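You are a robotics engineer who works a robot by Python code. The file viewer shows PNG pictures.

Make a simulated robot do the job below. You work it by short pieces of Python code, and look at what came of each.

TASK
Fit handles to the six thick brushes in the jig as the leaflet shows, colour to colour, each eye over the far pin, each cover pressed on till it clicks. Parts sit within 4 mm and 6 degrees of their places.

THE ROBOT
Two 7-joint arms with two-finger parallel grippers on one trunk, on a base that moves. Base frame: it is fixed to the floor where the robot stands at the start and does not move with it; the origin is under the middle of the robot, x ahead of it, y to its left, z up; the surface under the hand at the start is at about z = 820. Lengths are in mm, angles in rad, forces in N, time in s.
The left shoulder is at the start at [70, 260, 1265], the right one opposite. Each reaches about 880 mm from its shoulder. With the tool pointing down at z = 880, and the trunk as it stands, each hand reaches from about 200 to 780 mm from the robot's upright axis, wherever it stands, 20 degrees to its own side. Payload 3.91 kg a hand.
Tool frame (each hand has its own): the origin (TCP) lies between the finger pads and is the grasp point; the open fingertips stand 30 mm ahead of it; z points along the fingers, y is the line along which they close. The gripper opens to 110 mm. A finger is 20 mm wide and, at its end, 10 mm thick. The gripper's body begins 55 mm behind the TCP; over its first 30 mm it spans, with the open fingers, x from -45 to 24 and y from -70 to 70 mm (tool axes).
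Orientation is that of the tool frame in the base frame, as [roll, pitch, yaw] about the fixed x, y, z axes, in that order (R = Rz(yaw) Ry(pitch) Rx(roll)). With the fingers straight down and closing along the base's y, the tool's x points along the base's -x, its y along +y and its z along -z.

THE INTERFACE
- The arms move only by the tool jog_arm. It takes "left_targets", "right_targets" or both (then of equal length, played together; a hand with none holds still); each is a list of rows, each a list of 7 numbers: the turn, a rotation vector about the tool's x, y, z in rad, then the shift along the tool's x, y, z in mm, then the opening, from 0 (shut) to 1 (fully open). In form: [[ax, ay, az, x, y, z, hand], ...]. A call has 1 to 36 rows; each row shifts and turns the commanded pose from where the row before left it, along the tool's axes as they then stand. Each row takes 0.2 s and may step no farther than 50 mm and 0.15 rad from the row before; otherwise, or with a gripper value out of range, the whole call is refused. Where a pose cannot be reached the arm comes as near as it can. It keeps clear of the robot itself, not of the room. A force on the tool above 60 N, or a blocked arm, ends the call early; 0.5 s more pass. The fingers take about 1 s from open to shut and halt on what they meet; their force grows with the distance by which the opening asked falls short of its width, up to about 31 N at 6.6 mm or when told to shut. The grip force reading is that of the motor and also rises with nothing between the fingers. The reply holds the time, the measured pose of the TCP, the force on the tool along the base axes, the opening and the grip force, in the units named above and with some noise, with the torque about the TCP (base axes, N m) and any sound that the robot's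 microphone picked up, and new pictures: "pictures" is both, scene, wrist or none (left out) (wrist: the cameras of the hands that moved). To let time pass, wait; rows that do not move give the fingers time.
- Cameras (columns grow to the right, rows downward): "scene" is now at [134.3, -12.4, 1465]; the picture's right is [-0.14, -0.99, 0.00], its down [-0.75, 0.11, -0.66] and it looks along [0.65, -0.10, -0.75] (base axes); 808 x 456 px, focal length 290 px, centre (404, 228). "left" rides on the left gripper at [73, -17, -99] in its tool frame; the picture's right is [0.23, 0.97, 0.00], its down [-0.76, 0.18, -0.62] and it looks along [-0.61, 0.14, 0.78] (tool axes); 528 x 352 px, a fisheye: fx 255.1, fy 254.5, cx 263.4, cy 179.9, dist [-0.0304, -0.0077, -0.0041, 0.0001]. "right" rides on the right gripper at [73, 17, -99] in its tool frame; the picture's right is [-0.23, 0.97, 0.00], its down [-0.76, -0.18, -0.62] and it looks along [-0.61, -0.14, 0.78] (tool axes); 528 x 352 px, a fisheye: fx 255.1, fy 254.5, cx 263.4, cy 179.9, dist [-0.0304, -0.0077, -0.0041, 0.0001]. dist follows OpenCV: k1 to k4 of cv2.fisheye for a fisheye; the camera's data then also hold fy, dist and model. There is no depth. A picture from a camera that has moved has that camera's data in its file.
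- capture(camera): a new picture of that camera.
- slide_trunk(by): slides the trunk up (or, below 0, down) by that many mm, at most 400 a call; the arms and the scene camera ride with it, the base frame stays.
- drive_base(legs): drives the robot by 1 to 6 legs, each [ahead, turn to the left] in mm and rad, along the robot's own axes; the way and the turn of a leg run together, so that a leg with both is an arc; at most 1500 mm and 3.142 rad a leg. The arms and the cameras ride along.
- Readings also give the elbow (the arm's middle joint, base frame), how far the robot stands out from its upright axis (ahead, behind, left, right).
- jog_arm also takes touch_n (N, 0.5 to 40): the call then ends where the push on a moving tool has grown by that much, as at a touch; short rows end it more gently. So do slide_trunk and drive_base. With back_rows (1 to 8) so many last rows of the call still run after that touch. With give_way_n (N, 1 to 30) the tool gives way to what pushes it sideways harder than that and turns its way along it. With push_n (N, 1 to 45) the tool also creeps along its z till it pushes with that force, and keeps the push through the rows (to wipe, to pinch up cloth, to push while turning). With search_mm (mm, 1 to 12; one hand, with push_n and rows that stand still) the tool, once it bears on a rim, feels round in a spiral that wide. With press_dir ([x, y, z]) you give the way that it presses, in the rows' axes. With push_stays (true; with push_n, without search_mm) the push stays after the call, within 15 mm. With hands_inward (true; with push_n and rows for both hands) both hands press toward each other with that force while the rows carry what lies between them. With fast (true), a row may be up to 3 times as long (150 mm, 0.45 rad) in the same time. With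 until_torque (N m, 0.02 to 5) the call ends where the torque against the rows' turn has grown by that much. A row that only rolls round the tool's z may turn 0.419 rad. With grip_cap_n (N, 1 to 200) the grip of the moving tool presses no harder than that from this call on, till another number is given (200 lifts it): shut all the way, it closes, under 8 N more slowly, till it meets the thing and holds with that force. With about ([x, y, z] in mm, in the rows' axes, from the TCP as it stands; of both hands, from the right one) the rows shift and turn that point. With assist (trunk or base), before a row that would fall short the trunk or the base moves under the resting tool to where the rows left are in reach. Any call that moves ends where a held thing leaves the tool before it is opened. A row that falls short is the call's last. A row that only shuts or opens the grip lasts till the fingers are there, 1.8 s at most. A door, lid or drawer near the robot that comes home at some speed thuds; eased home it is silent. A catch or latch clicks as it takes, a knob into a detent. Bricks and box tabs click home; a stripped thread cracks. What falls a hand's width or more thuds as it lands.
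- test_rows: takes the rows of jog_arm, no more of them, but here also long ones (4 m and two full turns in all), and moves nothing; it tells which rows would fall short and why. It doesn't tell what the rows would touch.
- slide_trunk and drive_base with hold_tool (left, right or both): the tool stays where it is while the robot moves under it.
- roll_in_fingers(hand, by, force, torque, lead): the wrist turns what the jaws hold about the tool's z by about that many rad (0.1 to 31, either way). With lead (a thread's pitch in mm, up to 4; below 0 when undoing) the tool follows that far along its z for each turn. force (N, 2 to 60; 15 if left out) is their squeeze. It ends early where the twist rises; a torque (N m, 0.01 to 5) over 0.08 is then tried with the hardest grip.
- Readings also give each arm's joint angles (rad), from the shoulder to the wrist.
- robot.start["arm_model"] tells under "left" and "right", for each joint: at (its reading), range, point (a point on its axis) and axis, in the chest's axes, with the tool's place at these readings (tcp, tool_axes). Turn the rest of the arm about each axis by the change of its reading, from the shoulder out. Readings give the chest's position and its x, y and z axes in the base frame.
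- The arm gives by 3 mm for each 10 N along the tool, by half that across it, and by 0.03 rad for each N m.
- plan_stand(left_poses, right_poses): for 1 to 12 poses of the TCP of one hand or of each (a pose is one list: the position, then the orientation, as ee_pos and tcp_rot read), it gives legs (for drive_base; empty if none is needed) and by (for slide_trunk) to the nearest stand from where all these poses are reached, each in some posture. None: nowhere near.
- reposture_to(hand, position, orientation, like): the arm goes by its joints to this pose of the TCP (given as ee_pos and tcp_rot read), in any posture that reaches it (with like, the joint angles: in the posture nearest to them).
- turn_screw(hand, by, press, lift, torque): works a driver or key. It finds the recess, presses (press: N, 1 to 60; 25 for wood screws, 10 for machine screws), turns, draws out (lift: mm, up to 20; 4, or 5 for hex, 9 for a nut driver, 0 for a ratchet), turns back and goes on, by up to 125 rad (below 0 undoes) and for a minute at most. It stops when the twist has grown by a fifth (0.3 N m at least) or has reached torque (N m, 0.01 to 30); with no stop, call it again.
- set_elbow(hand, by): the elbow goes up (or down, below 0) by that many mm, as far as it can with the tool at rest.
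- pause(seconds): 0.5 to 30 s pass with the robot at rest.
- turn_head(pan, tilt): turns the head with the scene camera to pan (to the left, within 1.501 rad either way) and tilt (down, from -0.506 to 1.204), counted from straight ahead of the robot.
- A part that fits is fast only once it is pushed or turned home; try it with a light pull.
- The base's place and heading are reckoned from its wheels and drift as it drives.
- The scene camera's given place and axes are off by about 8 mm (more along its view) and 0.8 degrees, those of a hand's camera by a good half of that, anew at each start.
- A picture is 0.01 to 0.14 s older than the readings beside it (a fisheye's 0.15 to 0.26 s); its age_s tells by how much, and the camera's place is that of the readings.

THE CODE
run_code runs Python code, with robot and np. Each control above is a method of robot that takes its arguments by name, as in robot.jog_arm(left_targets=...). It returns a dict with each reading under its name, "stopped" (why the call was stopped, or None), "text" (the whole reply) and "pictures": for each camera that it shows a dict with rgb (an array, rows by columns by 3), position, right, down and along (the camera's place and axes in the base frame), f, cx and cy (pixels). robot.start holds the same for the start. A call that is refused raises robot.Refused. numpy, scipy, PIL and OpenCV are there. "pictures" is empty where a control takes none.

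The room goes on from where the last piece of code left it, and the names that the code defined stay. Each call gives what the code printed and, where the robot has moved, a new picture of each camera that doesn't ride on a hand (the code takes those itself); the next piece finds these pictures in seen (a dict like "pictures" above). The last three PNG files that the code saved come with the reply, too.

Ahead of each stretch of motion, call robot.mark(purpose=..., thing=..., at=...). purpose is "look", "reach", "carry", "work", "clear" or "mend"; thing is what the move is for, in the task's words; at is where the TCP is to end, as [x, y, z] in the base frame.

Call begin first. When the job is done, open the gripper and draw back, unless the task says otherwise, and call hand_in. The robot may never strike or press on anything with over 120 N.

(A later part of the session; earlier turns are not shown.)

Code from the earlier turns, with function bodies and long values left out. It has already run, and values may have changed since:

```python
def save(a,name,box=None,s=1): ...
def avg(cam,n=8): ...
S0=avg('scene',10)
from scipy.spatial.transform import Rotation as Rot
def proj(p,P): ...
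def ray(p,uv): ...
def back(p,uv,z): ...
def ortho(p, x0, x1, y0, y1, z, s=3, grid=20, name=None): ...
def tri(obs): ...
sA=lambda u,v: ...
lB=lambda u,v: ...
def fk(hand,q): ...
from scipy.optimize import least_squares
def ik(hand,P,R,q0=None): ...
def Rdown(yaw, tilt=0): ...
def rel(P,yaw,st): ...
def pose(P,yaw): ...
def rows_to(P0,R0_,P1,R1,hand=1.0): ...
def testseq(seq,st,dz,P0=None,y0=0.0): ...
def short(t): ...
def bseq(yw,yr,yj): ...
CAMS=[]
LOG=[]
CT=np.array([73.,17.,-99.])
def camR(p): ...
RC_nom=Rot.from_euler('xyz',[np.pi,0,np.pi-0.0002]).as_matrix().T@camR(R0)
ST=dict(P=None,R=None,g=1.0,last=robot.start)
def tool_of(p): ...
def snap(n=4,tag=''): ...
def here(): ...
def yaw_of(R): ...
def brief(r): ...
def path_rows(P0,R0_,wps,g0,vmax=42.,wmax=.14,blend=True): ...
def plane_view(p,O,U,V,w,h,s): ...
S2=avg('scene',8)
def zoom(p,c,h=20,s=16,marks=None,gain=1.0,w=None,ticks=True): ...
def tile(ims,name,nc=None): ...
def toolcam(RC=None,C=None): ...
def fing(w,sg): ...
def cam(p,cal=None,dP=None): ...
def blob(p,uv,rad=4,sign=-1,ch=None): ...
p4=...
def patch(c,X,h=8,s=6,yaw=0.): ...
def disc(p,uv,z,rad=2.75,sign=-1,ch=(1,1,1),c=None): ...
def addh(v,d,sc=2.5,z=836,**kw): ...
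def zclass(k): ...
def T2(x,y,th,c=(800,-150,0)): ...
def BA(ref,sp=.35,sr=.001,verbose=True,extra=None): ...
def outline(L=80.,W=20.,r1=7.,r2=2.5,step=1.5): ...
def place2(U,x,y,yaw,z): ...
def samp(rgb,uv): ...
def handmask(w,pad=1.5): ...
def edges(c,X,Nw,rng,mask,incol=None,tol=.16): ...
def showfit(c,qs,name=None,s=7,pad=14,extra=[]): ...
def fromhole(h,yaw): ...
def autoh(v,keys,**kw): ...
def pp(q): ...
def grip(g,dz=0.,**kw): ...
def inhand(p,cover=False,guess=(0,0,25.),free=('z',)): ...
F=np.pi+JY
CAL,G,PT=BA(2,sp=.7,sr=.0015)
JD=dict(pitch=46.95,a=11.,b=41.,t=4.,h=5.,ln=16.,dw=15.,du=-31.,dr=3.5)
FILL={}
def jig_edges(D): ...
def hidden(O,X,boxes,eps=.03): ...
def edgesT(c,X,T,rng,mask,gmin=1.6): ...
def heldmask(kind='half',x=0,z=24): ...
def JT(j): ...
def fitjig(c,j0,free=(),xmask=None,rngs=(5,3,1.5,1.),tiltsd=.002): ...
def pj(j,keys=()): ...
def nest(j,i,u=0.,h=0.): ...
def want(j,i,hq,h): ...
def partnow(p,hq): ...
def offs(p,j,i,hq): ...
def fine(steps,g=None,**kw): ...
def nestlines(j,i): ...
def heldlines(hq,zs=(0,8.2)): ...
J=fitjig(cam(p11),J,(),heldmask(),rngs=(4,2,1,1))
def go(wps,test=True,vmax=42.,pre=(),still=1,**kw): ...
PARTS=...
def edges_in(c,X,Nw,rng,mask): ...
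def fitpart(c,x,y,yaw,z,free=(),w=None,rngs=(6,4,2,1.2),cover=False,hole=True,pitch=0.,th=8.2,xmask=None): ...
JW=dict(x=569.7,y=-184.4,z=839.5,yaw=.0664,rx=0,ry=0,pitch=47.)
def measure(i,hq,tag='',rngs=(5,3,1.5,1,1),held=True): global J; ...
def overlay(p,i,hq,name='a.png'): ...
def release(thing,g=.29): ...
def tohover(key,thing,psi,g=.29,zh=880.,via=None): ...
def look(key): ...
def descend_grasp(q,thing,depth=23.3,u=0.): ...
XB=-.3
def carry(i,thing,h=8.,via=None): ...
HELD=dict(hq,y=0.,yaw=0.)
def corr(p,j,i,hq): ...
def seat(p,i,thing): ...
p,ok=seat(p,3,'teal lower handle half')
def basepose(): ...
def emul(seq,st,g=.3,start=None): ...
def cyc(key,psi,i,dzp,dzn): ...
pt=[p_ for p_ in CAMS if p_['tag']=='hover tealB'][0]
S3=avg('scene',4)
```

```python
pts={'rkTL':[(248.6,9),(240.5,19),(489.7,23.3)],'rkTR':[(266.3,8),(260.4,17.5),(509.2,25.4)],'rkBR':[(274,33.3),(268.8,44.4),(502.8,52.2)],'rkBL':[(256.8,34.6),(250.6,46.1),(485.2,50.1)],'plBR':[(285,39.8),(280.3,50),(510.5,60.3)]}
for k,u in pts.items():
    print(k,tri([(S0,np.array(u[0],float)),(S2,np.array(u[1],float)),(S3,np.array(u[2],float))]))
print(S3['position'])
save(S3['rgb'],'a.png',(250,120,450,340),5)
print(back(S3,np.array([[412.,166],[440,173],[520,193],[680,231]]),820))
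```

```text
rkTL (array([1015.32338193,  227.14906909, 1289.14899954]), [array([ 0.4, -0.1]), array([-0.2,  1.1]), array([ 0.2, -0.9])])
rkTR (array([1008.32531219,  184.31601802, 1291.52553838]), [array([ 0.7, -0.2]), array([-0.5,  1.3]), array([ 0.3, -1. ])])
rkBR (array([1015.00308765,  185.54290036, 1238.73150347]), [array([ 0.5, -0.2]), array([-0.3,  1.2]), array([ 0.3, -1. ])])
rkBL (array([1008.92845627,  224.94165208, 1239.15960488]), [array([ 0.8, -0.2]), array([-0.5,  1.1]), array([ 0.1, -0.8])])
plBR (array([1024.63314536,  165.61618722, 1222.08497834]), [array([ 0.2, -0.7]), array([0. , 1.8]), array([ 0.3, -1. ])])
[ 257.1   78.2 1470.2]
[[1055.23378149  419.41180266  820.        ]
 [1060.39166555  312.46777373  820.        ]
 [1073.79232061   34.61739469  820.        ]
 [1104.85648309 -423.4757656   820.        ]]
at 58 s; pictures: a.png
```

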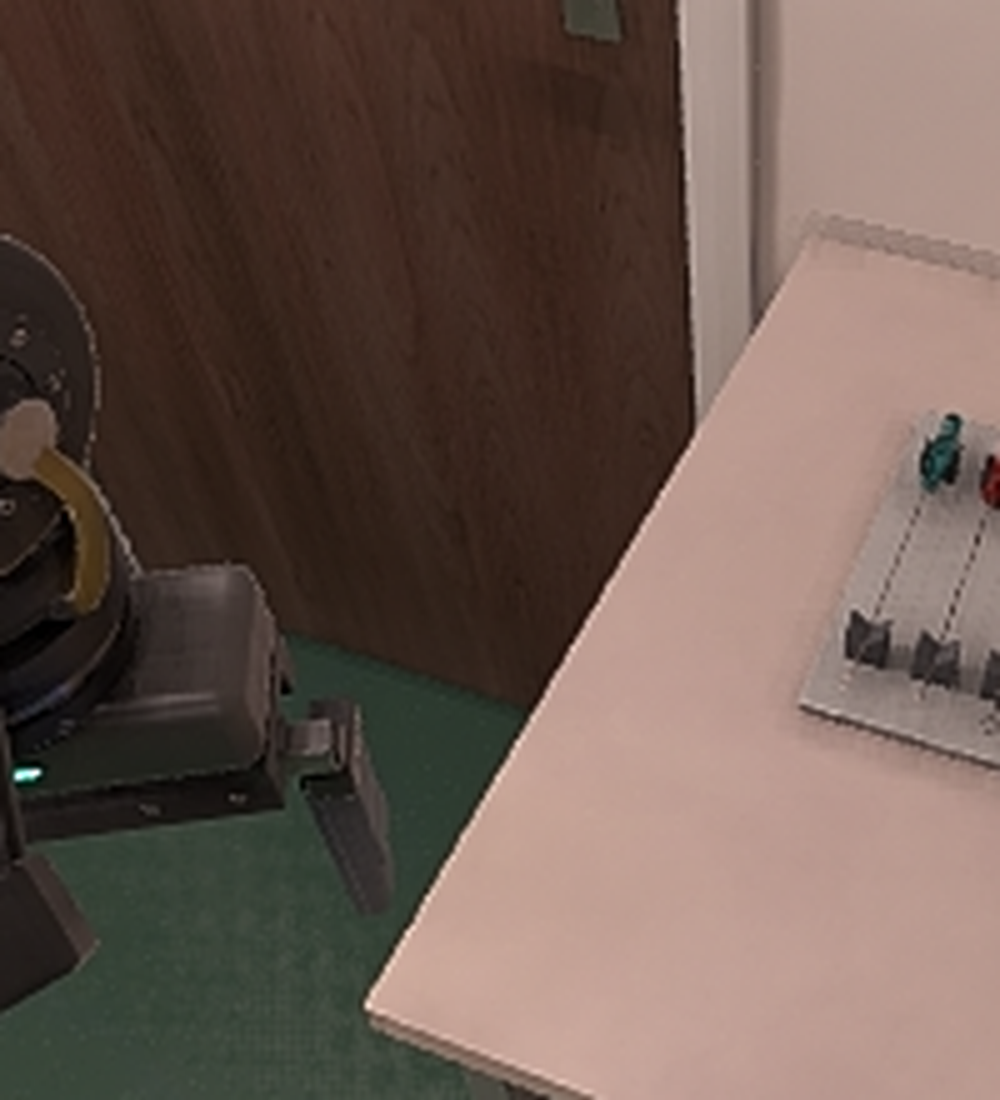

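```python
S1b=LOG[2]['pictures']['scene'] if 'scene' in LOG[2]['pictures'] else None
print([ (r['time'],list(r['pictures'])) for r in LOG[:4]])
KN={k:v for k,v in PT.items()}
KN['hGreenB']=np.array([1040.1,-211.9,837.3]);KN['hYelB']=np.array([1013.1,-257.8,837.3])
def scam(S,x,g):
    T=G[g]; R=T[:3,:3]@camR(S); P=T[:3,:3]@S['position']+T[:3,3]+R@x[3:6]; R=R@Rot.from_rotvec(x[:3]).as_matrix()
    q=dict(S); q.update(position=P,right=R[:,0],down=R[:,1],along=R[:,2]); return q
SV=[(S0,0),(S2,1),(S1b,2)]
ims=[]
for S,g in SV:
    c=scam(S,np.zeros(6),g); uv=proj(c,np.array(list(KN.values()))); ce=(uv.max(0)+uv.min(0))/2
    ims.append(zoom(S,ce,92,4,list(uv),1.2,85))
tile(ims,'a.png',3)
```

```text
[(1.6, []), (3.4, ['scene']), (9.0, ['scene']), (10.4, [])]
at 58 s; pictures: none, as the robot has not moved
```

```python
SOBS=[]
x=np.zeros(6)
def fs(x,obs): return np.r_[np.concatenate([proj(scam(SV[i][0],x,SV[i][1]),KN[k])-u for i,k,u in obs])/.35,x[:3]/.012,x[3:]/7]
# seed with the dots of the first picture
seed=[(0,'dPink',np.array([260+485/3.5,80+668/3.5])-.35),(0,'dPur',np.array([260+790/3.5,80+608/3.5])-.35),(0,'hGreenC',np.array([350+502/11,135+322/11])-.45),(0,'hTealC',np.array([350+1047/11,135+508/11])-.45)]
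x=least_squares(fs,x,args=(seed,)).x
for it in range(2):
    SOBS=[]
    for i,(S,g) in enumerate(SV):
        c=scam(S,x,g)
        for k,X in KN.items():
            if i==1 and k in('hGreenB',): continue
            uv=proj(c,X); u=blob(S,uv,2.2 if k[0]=='d' else 1.5,1 if k[0]=='d' else -1,[0,.3,.7] if k[0]=='d' else None)
            if np.linalg.norm(u-uv)<1.3: SOBS.append((i,k,u))
    s=least_squares(fs,x,args=(SOBS,),loss='soft_l1'); x=s.x
    print(len(SOBS),x.round(4),np.sqrt(np.mean((s.fun[:-6]*.35)**2)),np.sqrt(np.diag(np.linalg.inv(s.jac.T@s.jac))).round(4))
SX=x; c0,c2,c3=scam(S0,x,0),scam(S2,x,1),scam(S3,x,2)
for k,u in pts.items(): print(k,tri([(c0,np.array(u[0],float)),(c2,np.array(u[1],float)),(c3,np.array(u[2],float))]))
print('table back',back(c3,np.array([[412.,166],[440,173],[520,193],[680,231]]),820).round())
print('door bottom',back(c3,np.array([[250+288/5,120+633/5],[250+522/5,120+708/5]])-.4,0).round(),back(c0,np.array([[130,314],[205,297.]]),0).round())
tile([zoom(S0,(110,320),50,6,w=110,gain=1.5),zoom(S3,(150,205),50,6,w=110,gain=1.5)],'b.png',1)
```

```text
40 [-8.0000e-04  1.6200e-02  5.5000e-03  2.5989e+00  3.0835e+00  9.2002e+00] 0.34146004214765174 [1.7000e-03 1.3000e-03 1.0000e-03 1.1539e+00 1.6168e+00 6.1540e-01]
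45 [-1.0000e-04  1.6200e-02  5.0000e-03  2.6948e+00  3.9215e+00  9.7048e+00] 0.3590591716224281 [1.5000e-03 1.3000e-03 1.0000e-03 1.1409e+00 1.4436e+00 5.2180e-01]
rkTL (array([1092.97135772,  226.42359626, 1262.52077088]), [array([-0.5, -0.3]), array([0.5, 0.4]), array([ 0.1, -0.1])])
rkTR (array([1081.13746707,  179.48586456, 1266.25035317]), [array([-0.1, -0.5]), array([0.2, 0.7]), array([-0. , -0.1])])
rkBR (array([1088.02558392,  180.13891569, 1209.3147826 ]), [array([-0.3, -0.4]), array([0.4, 0.7]), array([ 0.1, -0.3])])
rkBL (array([1085.34733082,  223.52949363, 1208.51266063]), [array([-0. , -0.3]), array([0.2, 0.6]), array([-0. , -0.2])])
plBR (array([1096.81137464,  158.1003103 , 1191.90435262]), [array([-0.5, -0.8]), array([0.7, 1.3]), array([ 0.1, -0.4])])
table back [[1055.  397.  820.]
 [1060.  292.  820.]
 [1072.   17.  820.]
 [1101. -440.  820.]]
door bottom [[1033. 1081.    0.]
 [1057.  754.    0.]] [[1021. 1282.    0.]
 [1062.  924.    0.]]
at 58 s; pictures: b.png
```

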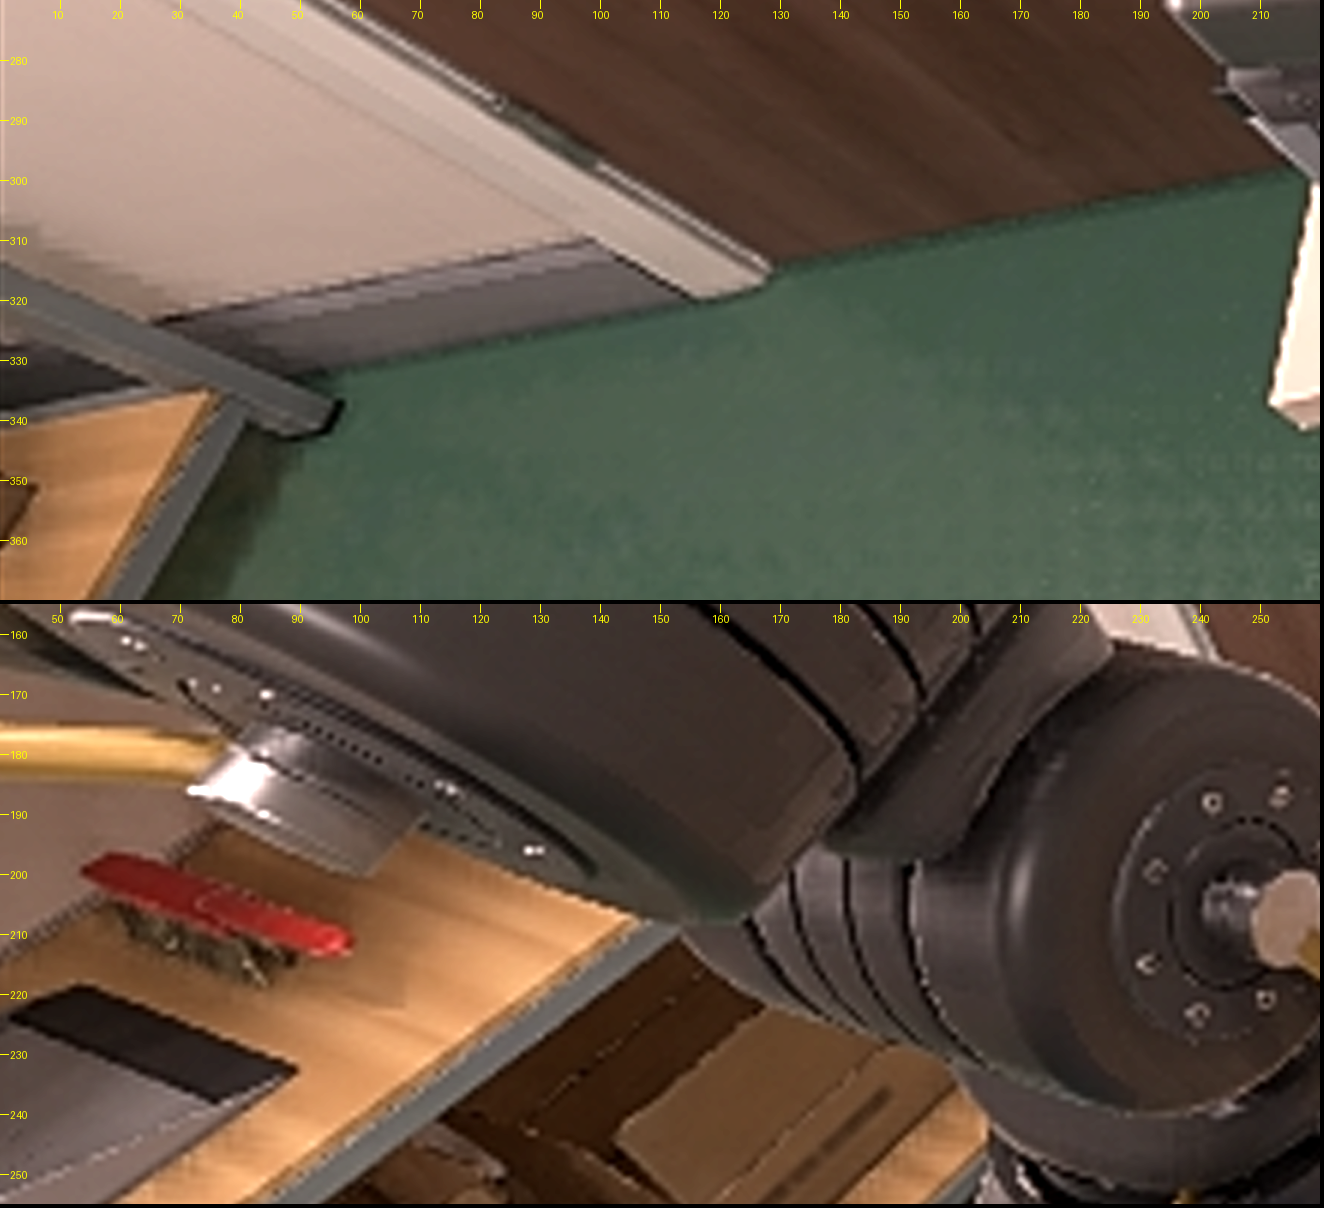

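```python
def wallgap(P,psi):
    R=Rdown(psi); pts=[(np.array([73,17,0]),27)]+[(np.array([a,b,0]),0) for a in (-45,24) for b in (-70,70)]+[(np.zeros(3),58)]
    return min(1099-.0664*((P+R@p_)[1]-200)-(P+R@p_)[0]-r_ for p_,r_ in pts)
print(wallgap(np.array([993.5,-76.3,0]),3.614),wallgap(np.array([1039.7,-181,0]),4.72),wallgap(np.array([991,-125,0]),3.2))
release('teal lower handle half')
robot.mark(purpose='clear',thing='teal lower handle half',at=(here()[0]+[0,0,55]).tolist())
brief(robot.slide_trunk(by=55))
robot.mark(purpose='reach',thing='pink lower handle half',at=[647,8,928])
r=brief(robot.drive_base(legs=[[34,.417]])); print(basepose(),r['stands out'])
ST['yaw']+=.417
p=snap(8,'after turn'); print(tool_of(p)[0],yaw_of(tool_of(p)[1])); save(p['rgb'],'a.png',None,2.5)
```

```text
22.90562123839345 13.154160642990746 29.55604492360908
t 58.8 stop None ee [569.2, -209.4, 871.2] [-3.139, 0.0, 0.065] F [0.5, -0.3, 0.5] T [-0.01, -0.01, 0.01] w 31.8 gf 0.1 q [1.312, 1.396, -1.998, 2.416, -1.107, -0.524, -0.152] chest [139.2, 14.2, 1270.2]
   >> ["right joints allow a turn about the tool's z of: [3.142, -2.793]"]
t 60.1 stop None ee [569.4, -209.7, 926.1] [-3.137, 0.0, 0.065] F [0.0, 0.4, -0.4] T [0.0, 0.0, 0.01] w 31.8 gf 0.0 q [1.297, 1.4, -1.976, 2.421, -1.115, -0.524, -0.147] chest [139.2, 14.4, 1324.0]
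t 62.2 stop None ee [647.7, 8.3, 927.4] [-3.14, 0.002, 0.478] F [0.1, 0.0, 0.7] T [-0.03, 0.04, 0.0] w 31.8 gf 0.1 q [1.297, 1.396, -1.974, 2.419, -1.119, -0.52, -0.143] chest [161.7, 39.3, 1323.7]
(161.7, 39.3, np.float64(0.9989361172781771)) [496.0, 284.0, 429.0, 699.0]
[647.86079497   8.65998302 925.66581063] -2.662616234430842
at 62 s; pictures: scene, a.png
```

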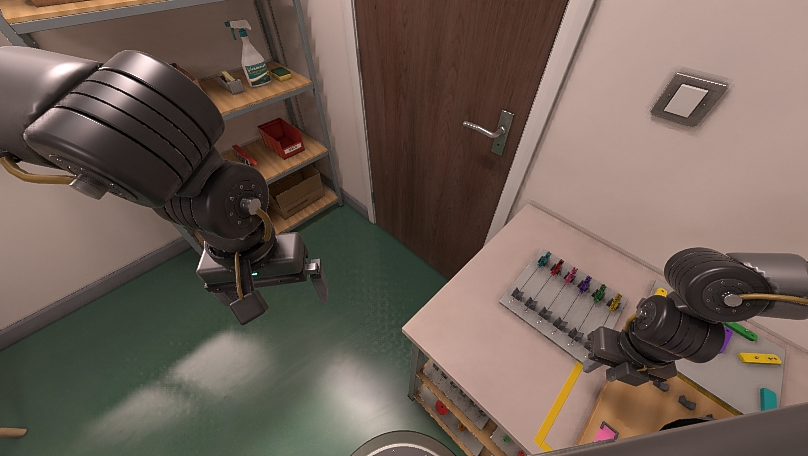

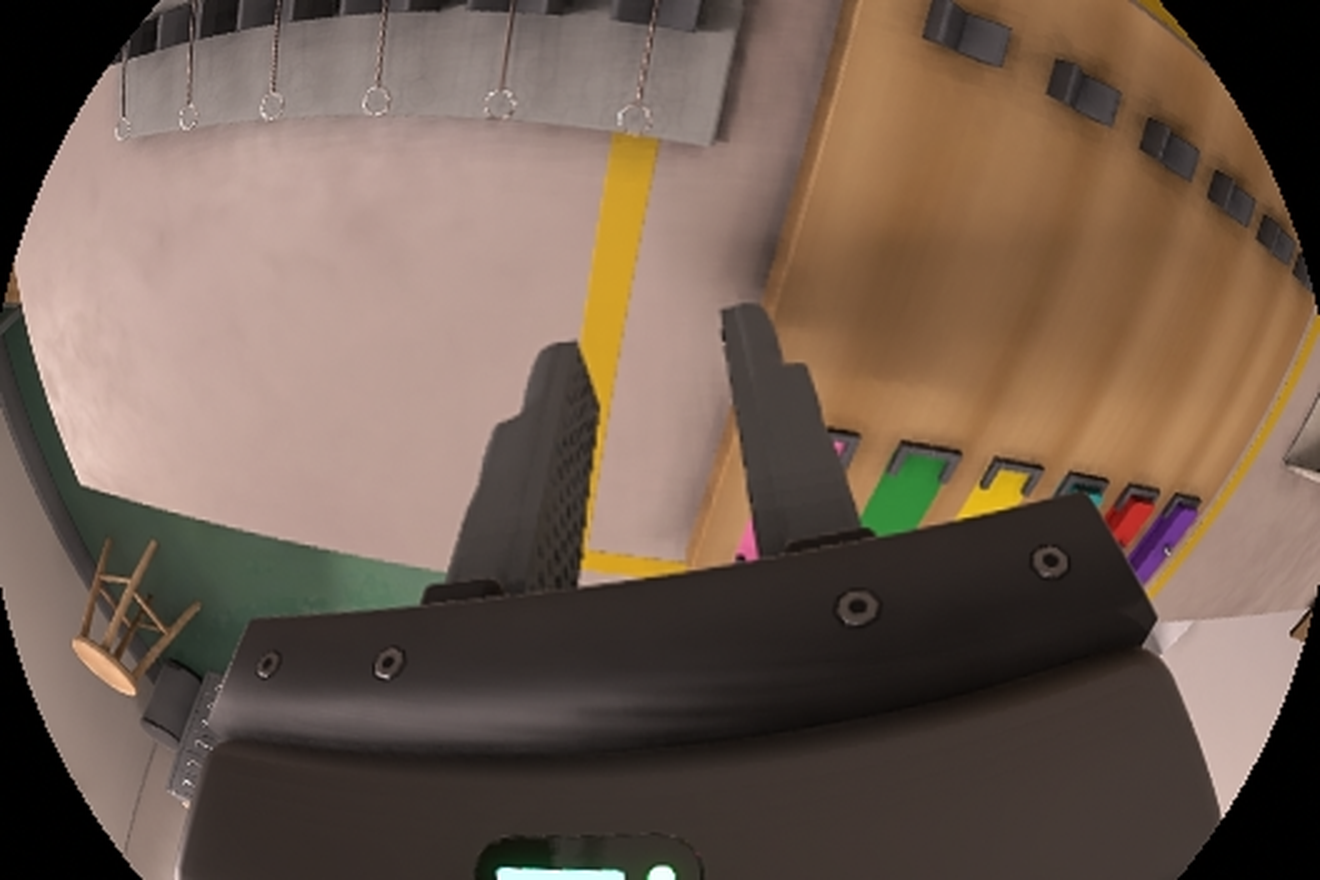

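```python
pturn=p
J=fitjig(cam(p),dict(JW),(),None,rngs=(7,5,3,1.5,1)); print(pj(J))
save(zoom(p,(410,200),40,8,[e for e in J['E']],1.3,90),'a.png')
S4=avg('scene',4); save(zoom(S4,(688,100),36,12),'b.png')
tile([zoom(pturn,(253,45),14,20,gain=1.3),zoom(pturn,(200,40),14,20,gain=1.3),zoom(pturn,(150,40),14,20,gain=1.3)],'c.png')
```

```text
{'x': 571.62, 'y': -184.75, 'z': 839.38, 'yaw': 0.063, 'rx': 0.0011, 'ry': -0.0002, 'n': 63.0, 'rms': 0.19}
at 62 s; pictures: a.png, b.png, c.png
```

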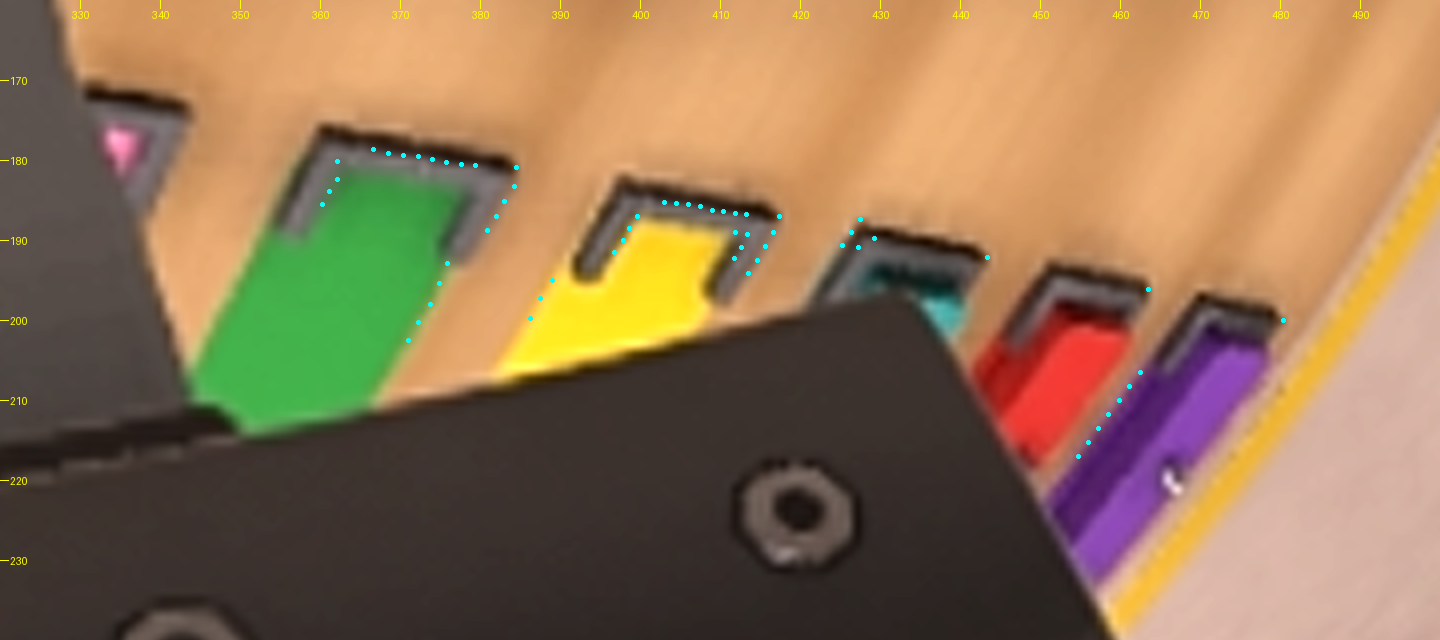

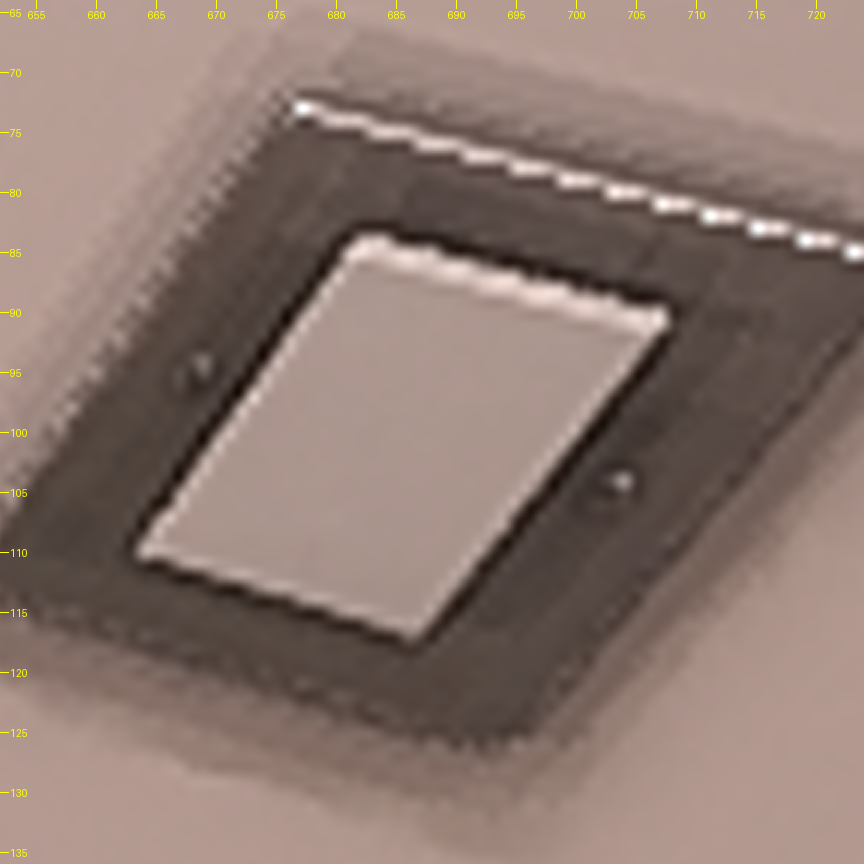

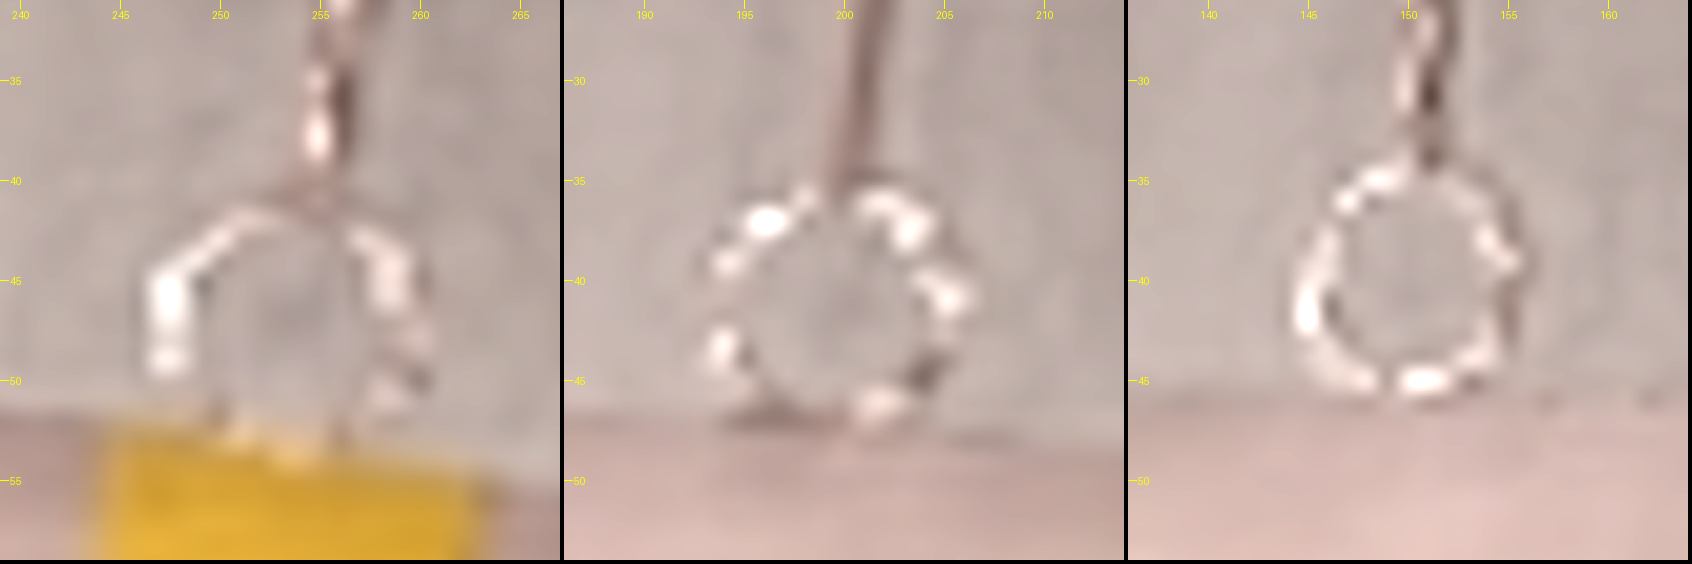

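```python
def retarget(J0,J1):
    dy=J1['yaw']-J0['yaw']; cs,sn=np.cos(dy),np.sin(dy)
    for k,(x,y,yw) in PARTS.items():
        a,b=x-J0['x'],y-J0['y']; PARTS[k]=(J1['x']+cs*a-sn*b,J1['y']+sn*a+cs*b,yw+dy)
T=np.eye(4); T[:3,:3]=Rot.from_euler('z',.0675-.063).as_matrix(); T[:3,3]=np.array([569.3,-185.5,0])-T[:3,:3]@np.array([571.6,-184.75,0]); G[3]=T
c4=scam(S4,SX,3); u4={'rkTL':(681.6,83.2),'rkTR':(708.2,90),'rkBR':(686.8,117.3),'rkBL':(663,110.2)}
for k in u4:
    u=pts[k]; print(k,tri([(c0,np.array(u[0],float)),(c2,np.array(u[1],float)),(c3,np.array(u[2],float)),(c4,np.array(u4[k]))]))
PARTS['greenC']=fromhole((967.8,-126.8),.05); PARTS['yellowC']=fromhole((1011.1,-27.9),-3.08)
JN=dict(JW,x=571.6,y=-184.75,z=839.6,yaw=.064); retarget(JW,JN); JW=JN
def tohover(key,thing,psi,g=.29,zh=886.,via=None,u=0.,lift=True,**kw):
    P,R=here(); x,y,yw=PARTS[key]; T=np.array([x+u*np.cos(yw),y+u*np.sin(yw),zh]); d=(T-P)*[1,1,0]; d/=np.linalg.norm(d); y0=ST['yaw']
    robot.mark(purpose='reach',thing=thing,at=T.tolist())
    a=P+d*35; a[2]=912; b=T-d*25; b[2]=zh+21
    wp=([(P+[0,0,22],y0,ST['g']),(a,y0+(psi-y0)*.05,g)] if lift else [])+(via or [])+[(b,psi,g),(T+[0,0,10],psi,g),(T,psi,g)]
    K=[(P,y0,g)]+wp; gap=min(wallgap(np.array(A[0])*(1-t)+np.array(B[0])*t,A[1]*(1-t)+B[1]*t) for A,B in zip(K,K[1:]) for t in np.linspace(0,1,12)); print('wall gap',round(gap,1))
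    assert gap>10
    r=go(wp,**kw)
    if r is None: return None,None
    return look(key)
p,q=tohover('pinkB','pink lower handle half',PARTS['pinkB'][2]+np.pi,u=-10,lift=False)
```

```text
rkTL (array([1082.7779472 ,  223.84118723, 1264.82541688]), [array([-0.5, -0.5]), array([0.4, 0.4]), array([0.4, 0. ]), array([-0.3,  0. ])])
rkTR (array([1074.79107204,  178.073105  , 1267.90160206]), [array([-0.1, -0.7]), array([0.2, 0.6]), array([ 0.2, -0.2]), array([-0.7,  0.3])])
rkBR (array([1074.52480886,  177.54287467, 1212.93942389]), [array([-0.4, -0.4]), array([0.2, 0.8]), array([ 0.4, -0. ]), array([ 0. , -0.3])])
rkBL (array([1078.29604299,  221.93827108, 1210.23204599]), [array([-0.1, -0.3]), array([0. , 0.7]), array([0.1, 0. ]), array([ 0.4, -0.4])])
wall gap 22.1
t 64.7 stop None ee [994.4, -80.6, 887.5] [3.14, 0.002, 0.474] F [0.0, 0.4, -0.9] T [0.02, 0.05, 0.03] w 31.8 gf 0.0 q [1.239, 1.267, -1.96, 0.857, -0.944, 0.356, -1.318] chest [161.5, 38.0, 1324.0]
   >> ["right joints allow a turn about the tool's z of: [4.887, -1.92]"]
   cam-derived [995.3 -79.5 887. ] -2.6679 zaxis [-0.0018 -0.004  -1.    ] rows 11
pinkB {'x': 999.52, 'y': -75.3, 'yaw': 0.4704, 'z': 836.82, 'pitch': 0.0, 'th': 8.2, 'n': 123.0, 'rms': 0.19, 'hole': 0.13}
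at 65 s; pictures: scene, a.png
```

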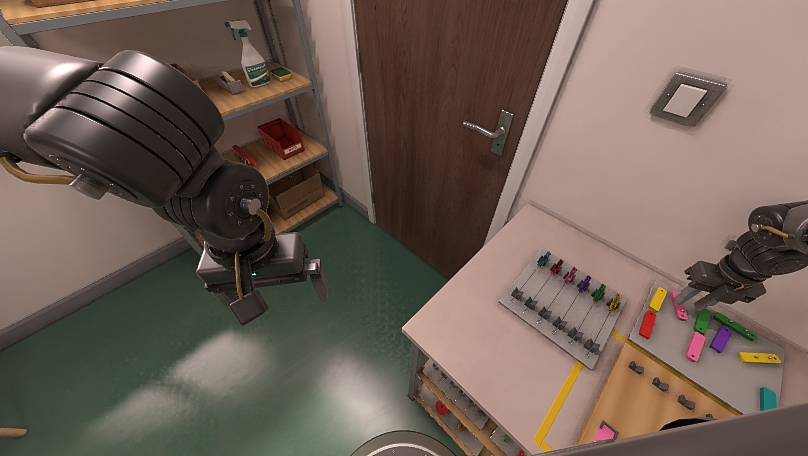

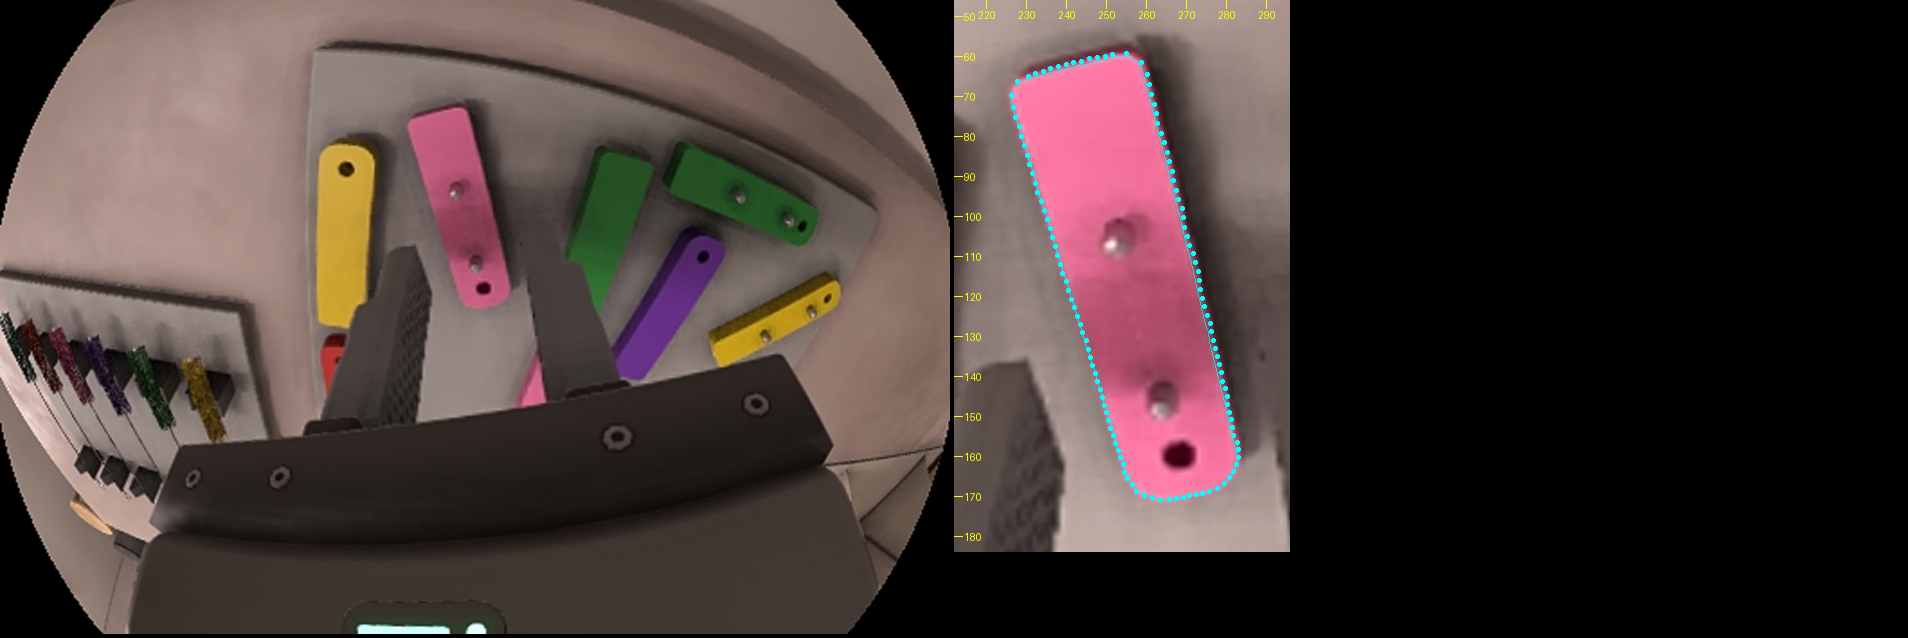

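```python
c=cam(p); ppink=p
for k in ('greenB','yellowB','greenC','purpleC','yellowC'):
    s=PARTS[k]; qq=fitpart(c,s[0]-3.5,s[1]-1.5,s[2],836.8,rngs=(8,6,4,2,1.2)); print(k,np.round(s,2),pp(qq))
    if qq['rms']<.35 and qq['n']>55: PARTS[k]=(qq['x'],qq['y'],qq['yaw'])
tc=toolcam(Rot.from_rotvec(CAL['dr']).as_matrix()@RC_nom,CT+CAL['dt'])
for uv in ((99,248),(83,290),(435,197),(463,247),(458,260),(88,298),(71,345),(488,328)):
    d=ray(tc,np.array(uv,float)); print(uv,(tc['position']+d*(24-tc['position'][0])/d[0]).round(),end=' ')
print()
p,hq,c=descend_grasp(q,'pink lower handle half',u=-8)
HELD=dict(hq,y=0.,yaw=0.)
assert 17<ST['last']['right_grip_width']<21 and abs(hq['z']+23.3)<2
r=carry(0,'pink lower handle half')
if r: J=dict(JW); p=measure(0,HELD,'over pink nest',rngs=(7,5,3,1.5,1,1)); overlay(p,0,HELD)
```

```text
greenB [1042.05 -182.01    1.58] {'x': 1040.4, 'y': -184.56, 'yaw': 1.5761, 'z': 836.8, 'pitch': 0.0, 'th': 8.2, 'n': 120.0, 'rms': 0.22, 'hole': 0.63}
yellowB [ 993.12 -237.04    2.36] {'x': 990.91, 'y': -240.28, 'yaw': 2.3554, 'z': 836.8, 'pitch': 0.0, 'th': 8.2, 'n': 103.0, 'rms': 0.13, 'hole': 0.05}
greenC [ 1.0013e+03 -1.2622e+02  5.0000e-02] {'x': 998.43, 'y': -127.43, 'yaw': 0.0588, 'z': 836.8, 'pitch': 0.0, 'th': 8.2, 'n': 70.0, 'rms': 0.26, 'hole': -1.0}
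purpleC [ 981.72 -168.65    3.08] {'x': 979.01, 'y': -170.72, 'yaw': 3.0776, 'z': 836.8, 'pitch': 0.0, 'th': 8.2, 'n': 91.0, 'rms': 0.12, 'hole': 0.03}
yellowC [983.08 -30.7   -3.08] {'x': 979.04, 'y': -32.06, 'yaw': -3.093, 'z': 836.8, 'pitch': 0.0, 'th': 8.2, 'n': 100.0, 'rms': 0.2, 'hole': 0.14}
(99, 248) [ 24. -53. -57.] (83, 290) [ 24. -52. -75.] (435, 197) [ 24.  54. -57.] (463, 247) [ 24.  54. -75.] (458, 260) [ 24.  51. -78.] (88, 298) [ 24. -48. -78.] (71, 345) [ 24. -50. -96.] (488, 328) [ 24.  53. -97.] 
t 66.3 stop None ee [990.8, -77.1, 859.9] [3.141, 0.003, 0.463] F [-0.9, 0.3, 0.5] T [0.01, 0.0, 0.02] w 19.1 gf 30.3 q [1.15, 1.227, -1.95, 0.815, -0.869, 0.386, -1.278] chest [162.0, 38.3, 1324.0]
   >> ["right joints allow a turn about the tool's z of: [4.887, -1.92]"]
in hand {'x': 9.16, 'y': 0.12, 'yaw': -0.009, 'z': -22.71, 'pitch': 0.0, 'th': 8.3, 'n': 76.0, 'rms': 0.1, 'hole': 0.06}
NOT MOVED 14 right hand would fall short: row 12 (row 12: joint 3, 4 at its end (1 is at the shoulder); short by 9.0 mm and 0.0 rad; another posture of the arm reaches the last pose; with assist the robot looks for a place from which the rows are in reach)
at 66 s; pictures: scene
```

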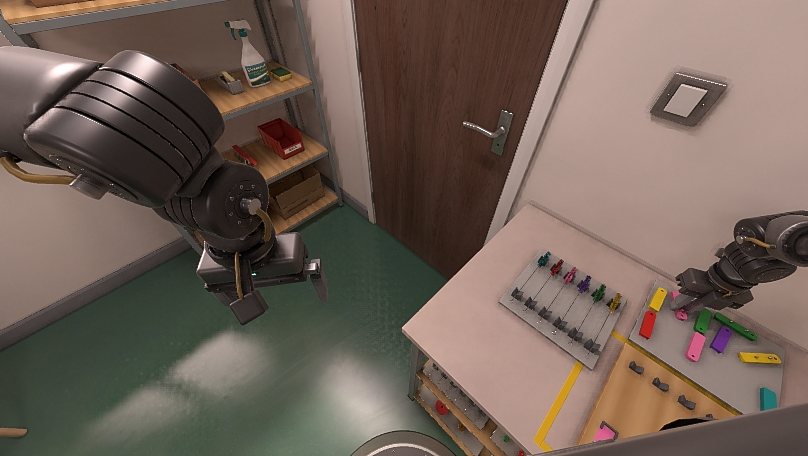

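```python
def carry(i,thing,h=8.,via=None,lift=True,**kw):
    W,yw=want(JW,i,HELD,h); W[0]+=XB; P,R=here(); y0=ST['yaw']; d=(W-P)*[1,1,0]; d/=np.linalg.norm(d)
    robot.mark(purpose='carry',thing=thing,at=W.tolist())
    wp=([(P+[0,0,25],y0,0),(P+d*30+[0,0,44],y0+(yw-y0)*.02,0)] if lift else [])+(via or [])+[(W-d*45+[0,0,24],yw,0),(W+[0,0,9],yw,0),(W,yw,0)]
    K=[(P,y0,0)]+wp; gap=min(wallgap(np.array(A[0])*(1-t)+np.array(B[0])*t,A[1]*(1-t)+B[1]*t) for A,B in zip(K,K[1:]) for t in np.linspace(0,1,12)); print('wall gap',round(gap,1))
    assert gap>min(10,wallgap(P,y0)-1)
    return go(wp,**kw)
robot.mark(purpose='carry',thing='pink lower handle half',at=(here()[0]+[0,0,45]).tolist())
brief(robot.slide_trunk(by=45))
r=carry(0,'pink lower handle half',lift=False)
if r: J=dict(JW); p=measure(0,HELD,'over pink nest',rngs=(7,5,3,1.5,1,1)); overlay(p,0,HELD); print(pp(inhand(p,guess=(HELD['x'],0,23))[0]))
```

```text
t 67.5 stop None ee [990.8, -77.8, 903.2] [3.141, 0.003, 0.463] F [0.5, -0.9, -0.9] T [-0.02, 0.02, -0.03] w 19.1 gf 30.8 q [1.171, 1.232, -1.977, 0.829, -0.864, 0.386, -1.265] chest [161.8, 38.7, 1364.1]
wall gap 23.8
t 70.3 stop None ee [552.3, -69.3, 878.7] [-3.139, 0.0, 0.071] F [0.2, 0.1, 0.7] T [0.01, 0.01, 0.01] w 19.1 gf 31.6 q [0.749, 1.321, -2.149, 2.354, -0.311, -0.944, -0.25] chest [162.3, 38.4, 1367.6]
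   >> ["right joints allow a turn about the tool's z of: [3.316, -2.618]"]
   cam-derived [553.4 -70.2 879.1] -3.0696 zaxis [ 0.0011  0.0043 -1.    ] rows 13
{'x': 570.79, 'y': -185.78, 'z': 840.08, 'yaw': 0.0485, 'rx': 0.0244, 'ry': 0.0284, 'n': 299.0, 'rms': 0.4} offset (array([-2.82, -0.67,  5.16]), np.float64(0.0235))
{'x': 9.13, 'y': 0.2, 'yaw': -0.0037, 'z': -22.99, 'pitch': 0.0, 'th': 8.3, 'n': 76.0, 'rms': 0.16, 'hole': 0.09}
at 70 s; pictures: scene, a.png
```

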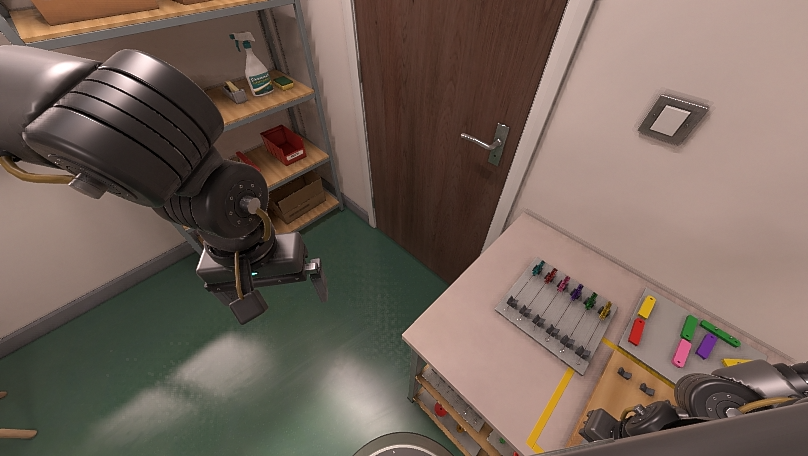

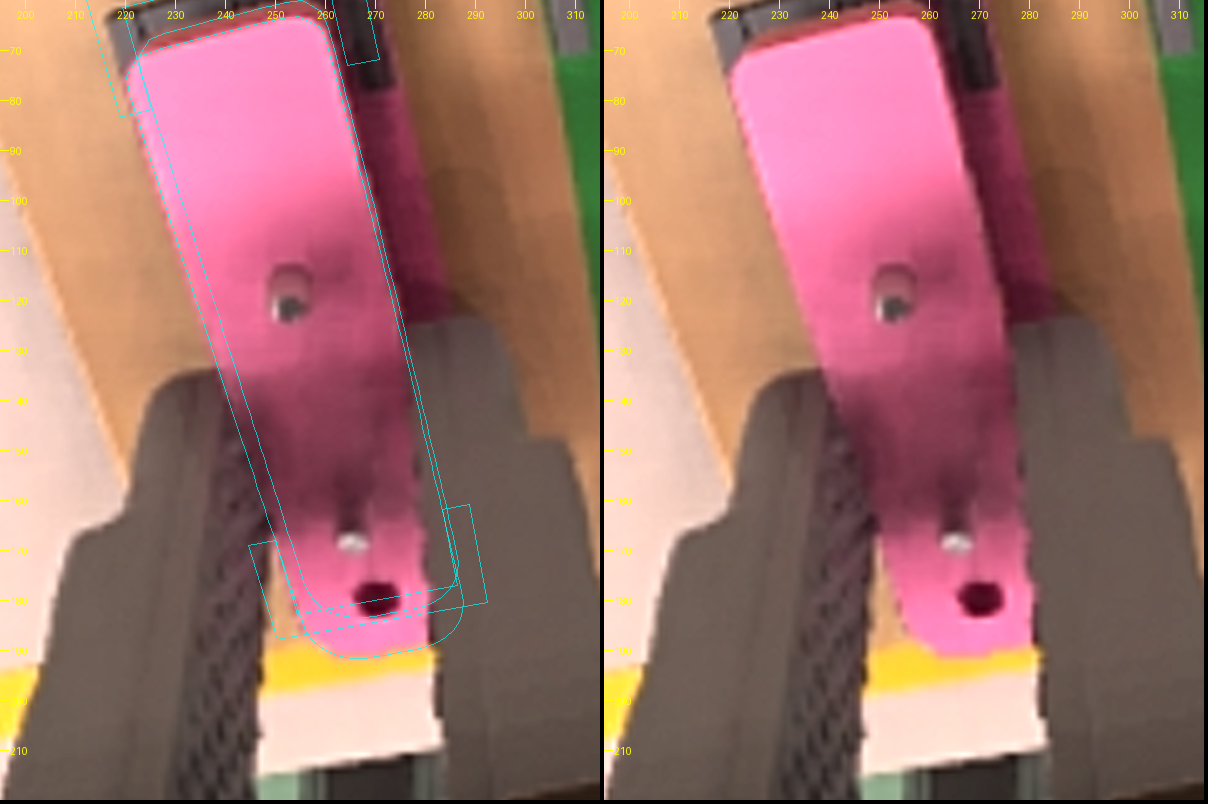

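```python
def fitjig(c,j0,free=(),xmask=None,rngs=(5,3,1.5,1.),tiltsd=.002):
    par=dict(JD); par.update(rx=0.,ry=0.); par.update({k:j0[k] for k in ('x','y','z','yaw')})
    mask=handmask(c['w'],2.5)
    if xmask is not None: mask=mask|xmask
    X,T0,pair,kind,boxes=jig_edges(par)
    def world(q,X): R,t=JT(q); return X@R.T+t
    for rng in rngs:
        names=['x','y','z','yaw']+(['rx','ry'] if rng<=1.5 else [])
        R,t=JT(par); W=world(par,X); T=T0@R.T; O=R.T@(c['position']-t)
        fb=[((-41,(2.5-i)*par['pitch']-11,0),(41,(2.5-i)*par['pitch']+11,hh+.5)) for i,hh in FILL.items()]
        vis=~hidden(O,X,boxes+fb); X2=X+np.c_[0*pair,0*pair,pair]; vis2=~hidden(O,X2,boxes)
        for i in FILL: vis&=~((kind==i)&(np.abs(X[:,1]-(2.5-i)*par['pitch'])<par['a']+1)&(np.abs(X[:,0])<par['b']+1))
        uv=proj(c,W); vis&=(uv[:,0]>3)&(uv[:,0]<524)&(uv[:,1]>3)&(uv[:,1]<348)
        ok=np.zeros(len(W),bool);E=uv.copy();nn=np.zeros_like(uv)
        ok[vis],E[vis],nn[vis]=edgesT(c,W[vis],T[vis],rng,mask)
        wid=np.abs(((proj(c,X2@R.T+t)-uv)*nn).sum(1)); ok&=~((pair!=0)&vis2&(wid<2.2))
        def f(v):
            q=dict(par);q.update(zip(names,v)); return np.r_[((proj(c,world(q,X[ok]))-E[ok])*nn[ok]).sum(1),np.tile([q['rx']/tiltsd*.03,q['ry']/tiltsd*.03],100)]
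        s=least_squares(f,[par[n] for n in names],loss='cauchy',f_scale=max(.25,rng/4),x_scale='jac'); par.update(zip(names,s.x))
    par.update(n=int(ok.sum()),inl=int((np.abs(s.fun[:-200])<.35).sum()),rms=float(np.median(np.abs(s.fun[:-200]))*1.48),E=E[ok],X=world(par,X[ok])); return par
def jigmulti(c,j0,xmask):
    best=fitjig(c,j0,(),xmask,rngs=(4,2.5,1.5,1,1))
    if best['rms']<.22 and best['inl']>.8*best['n']: return best
    for dx in (-3.5,0,3.5):
        for dy in (-3.5,0,3.5):
            j=fitjig(c,dict(j0,x=j0['x']+dx,y=j0['y']+dy),(),xmask,rngs=(4,2.5,1.5,1,1))
            if j['inl']>best['inl']: best=j
    return best
def measure(i,hq,tag='',rngs=None,held=True):
    global J
    p=snap(6,tag); J=jigmulti(cam(p),J,heldmask(x=hq['x'],z=-hq['z']) if held else None); print(pj(J,('inl',)),'offset',offs(p,J,i,hq)); return p
def overlay(p,i,hq,name='a.png'):
    c=cam(p); mk=[proj(c,l) for l in nestlines(J,i)]+heldlines(hq)
    tile([zoom(p,(255,130),85,5,mk,1.4,60),zoom(p,(255,130),85,5,[],1.4,60)],name,2)
HELD.update(x=9.13,z=-22.95)
J=dict(JW); p=measure(0,HELD,'over pink nest'); overlay(p,0,HELD)
```

```text
{'x': 568.41, 'y': -187.39, 'z': 837.85, 'yaw': 0.0671, 'rx': 0.0026, 'ry': 0.0002, 'n': 322.0, 'rms': 0.32, 'inl': 232.0} offset (array([2.01, 0.67, 9.78]), np.float64(0.005))
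at 70 s; pictures: a.png
```

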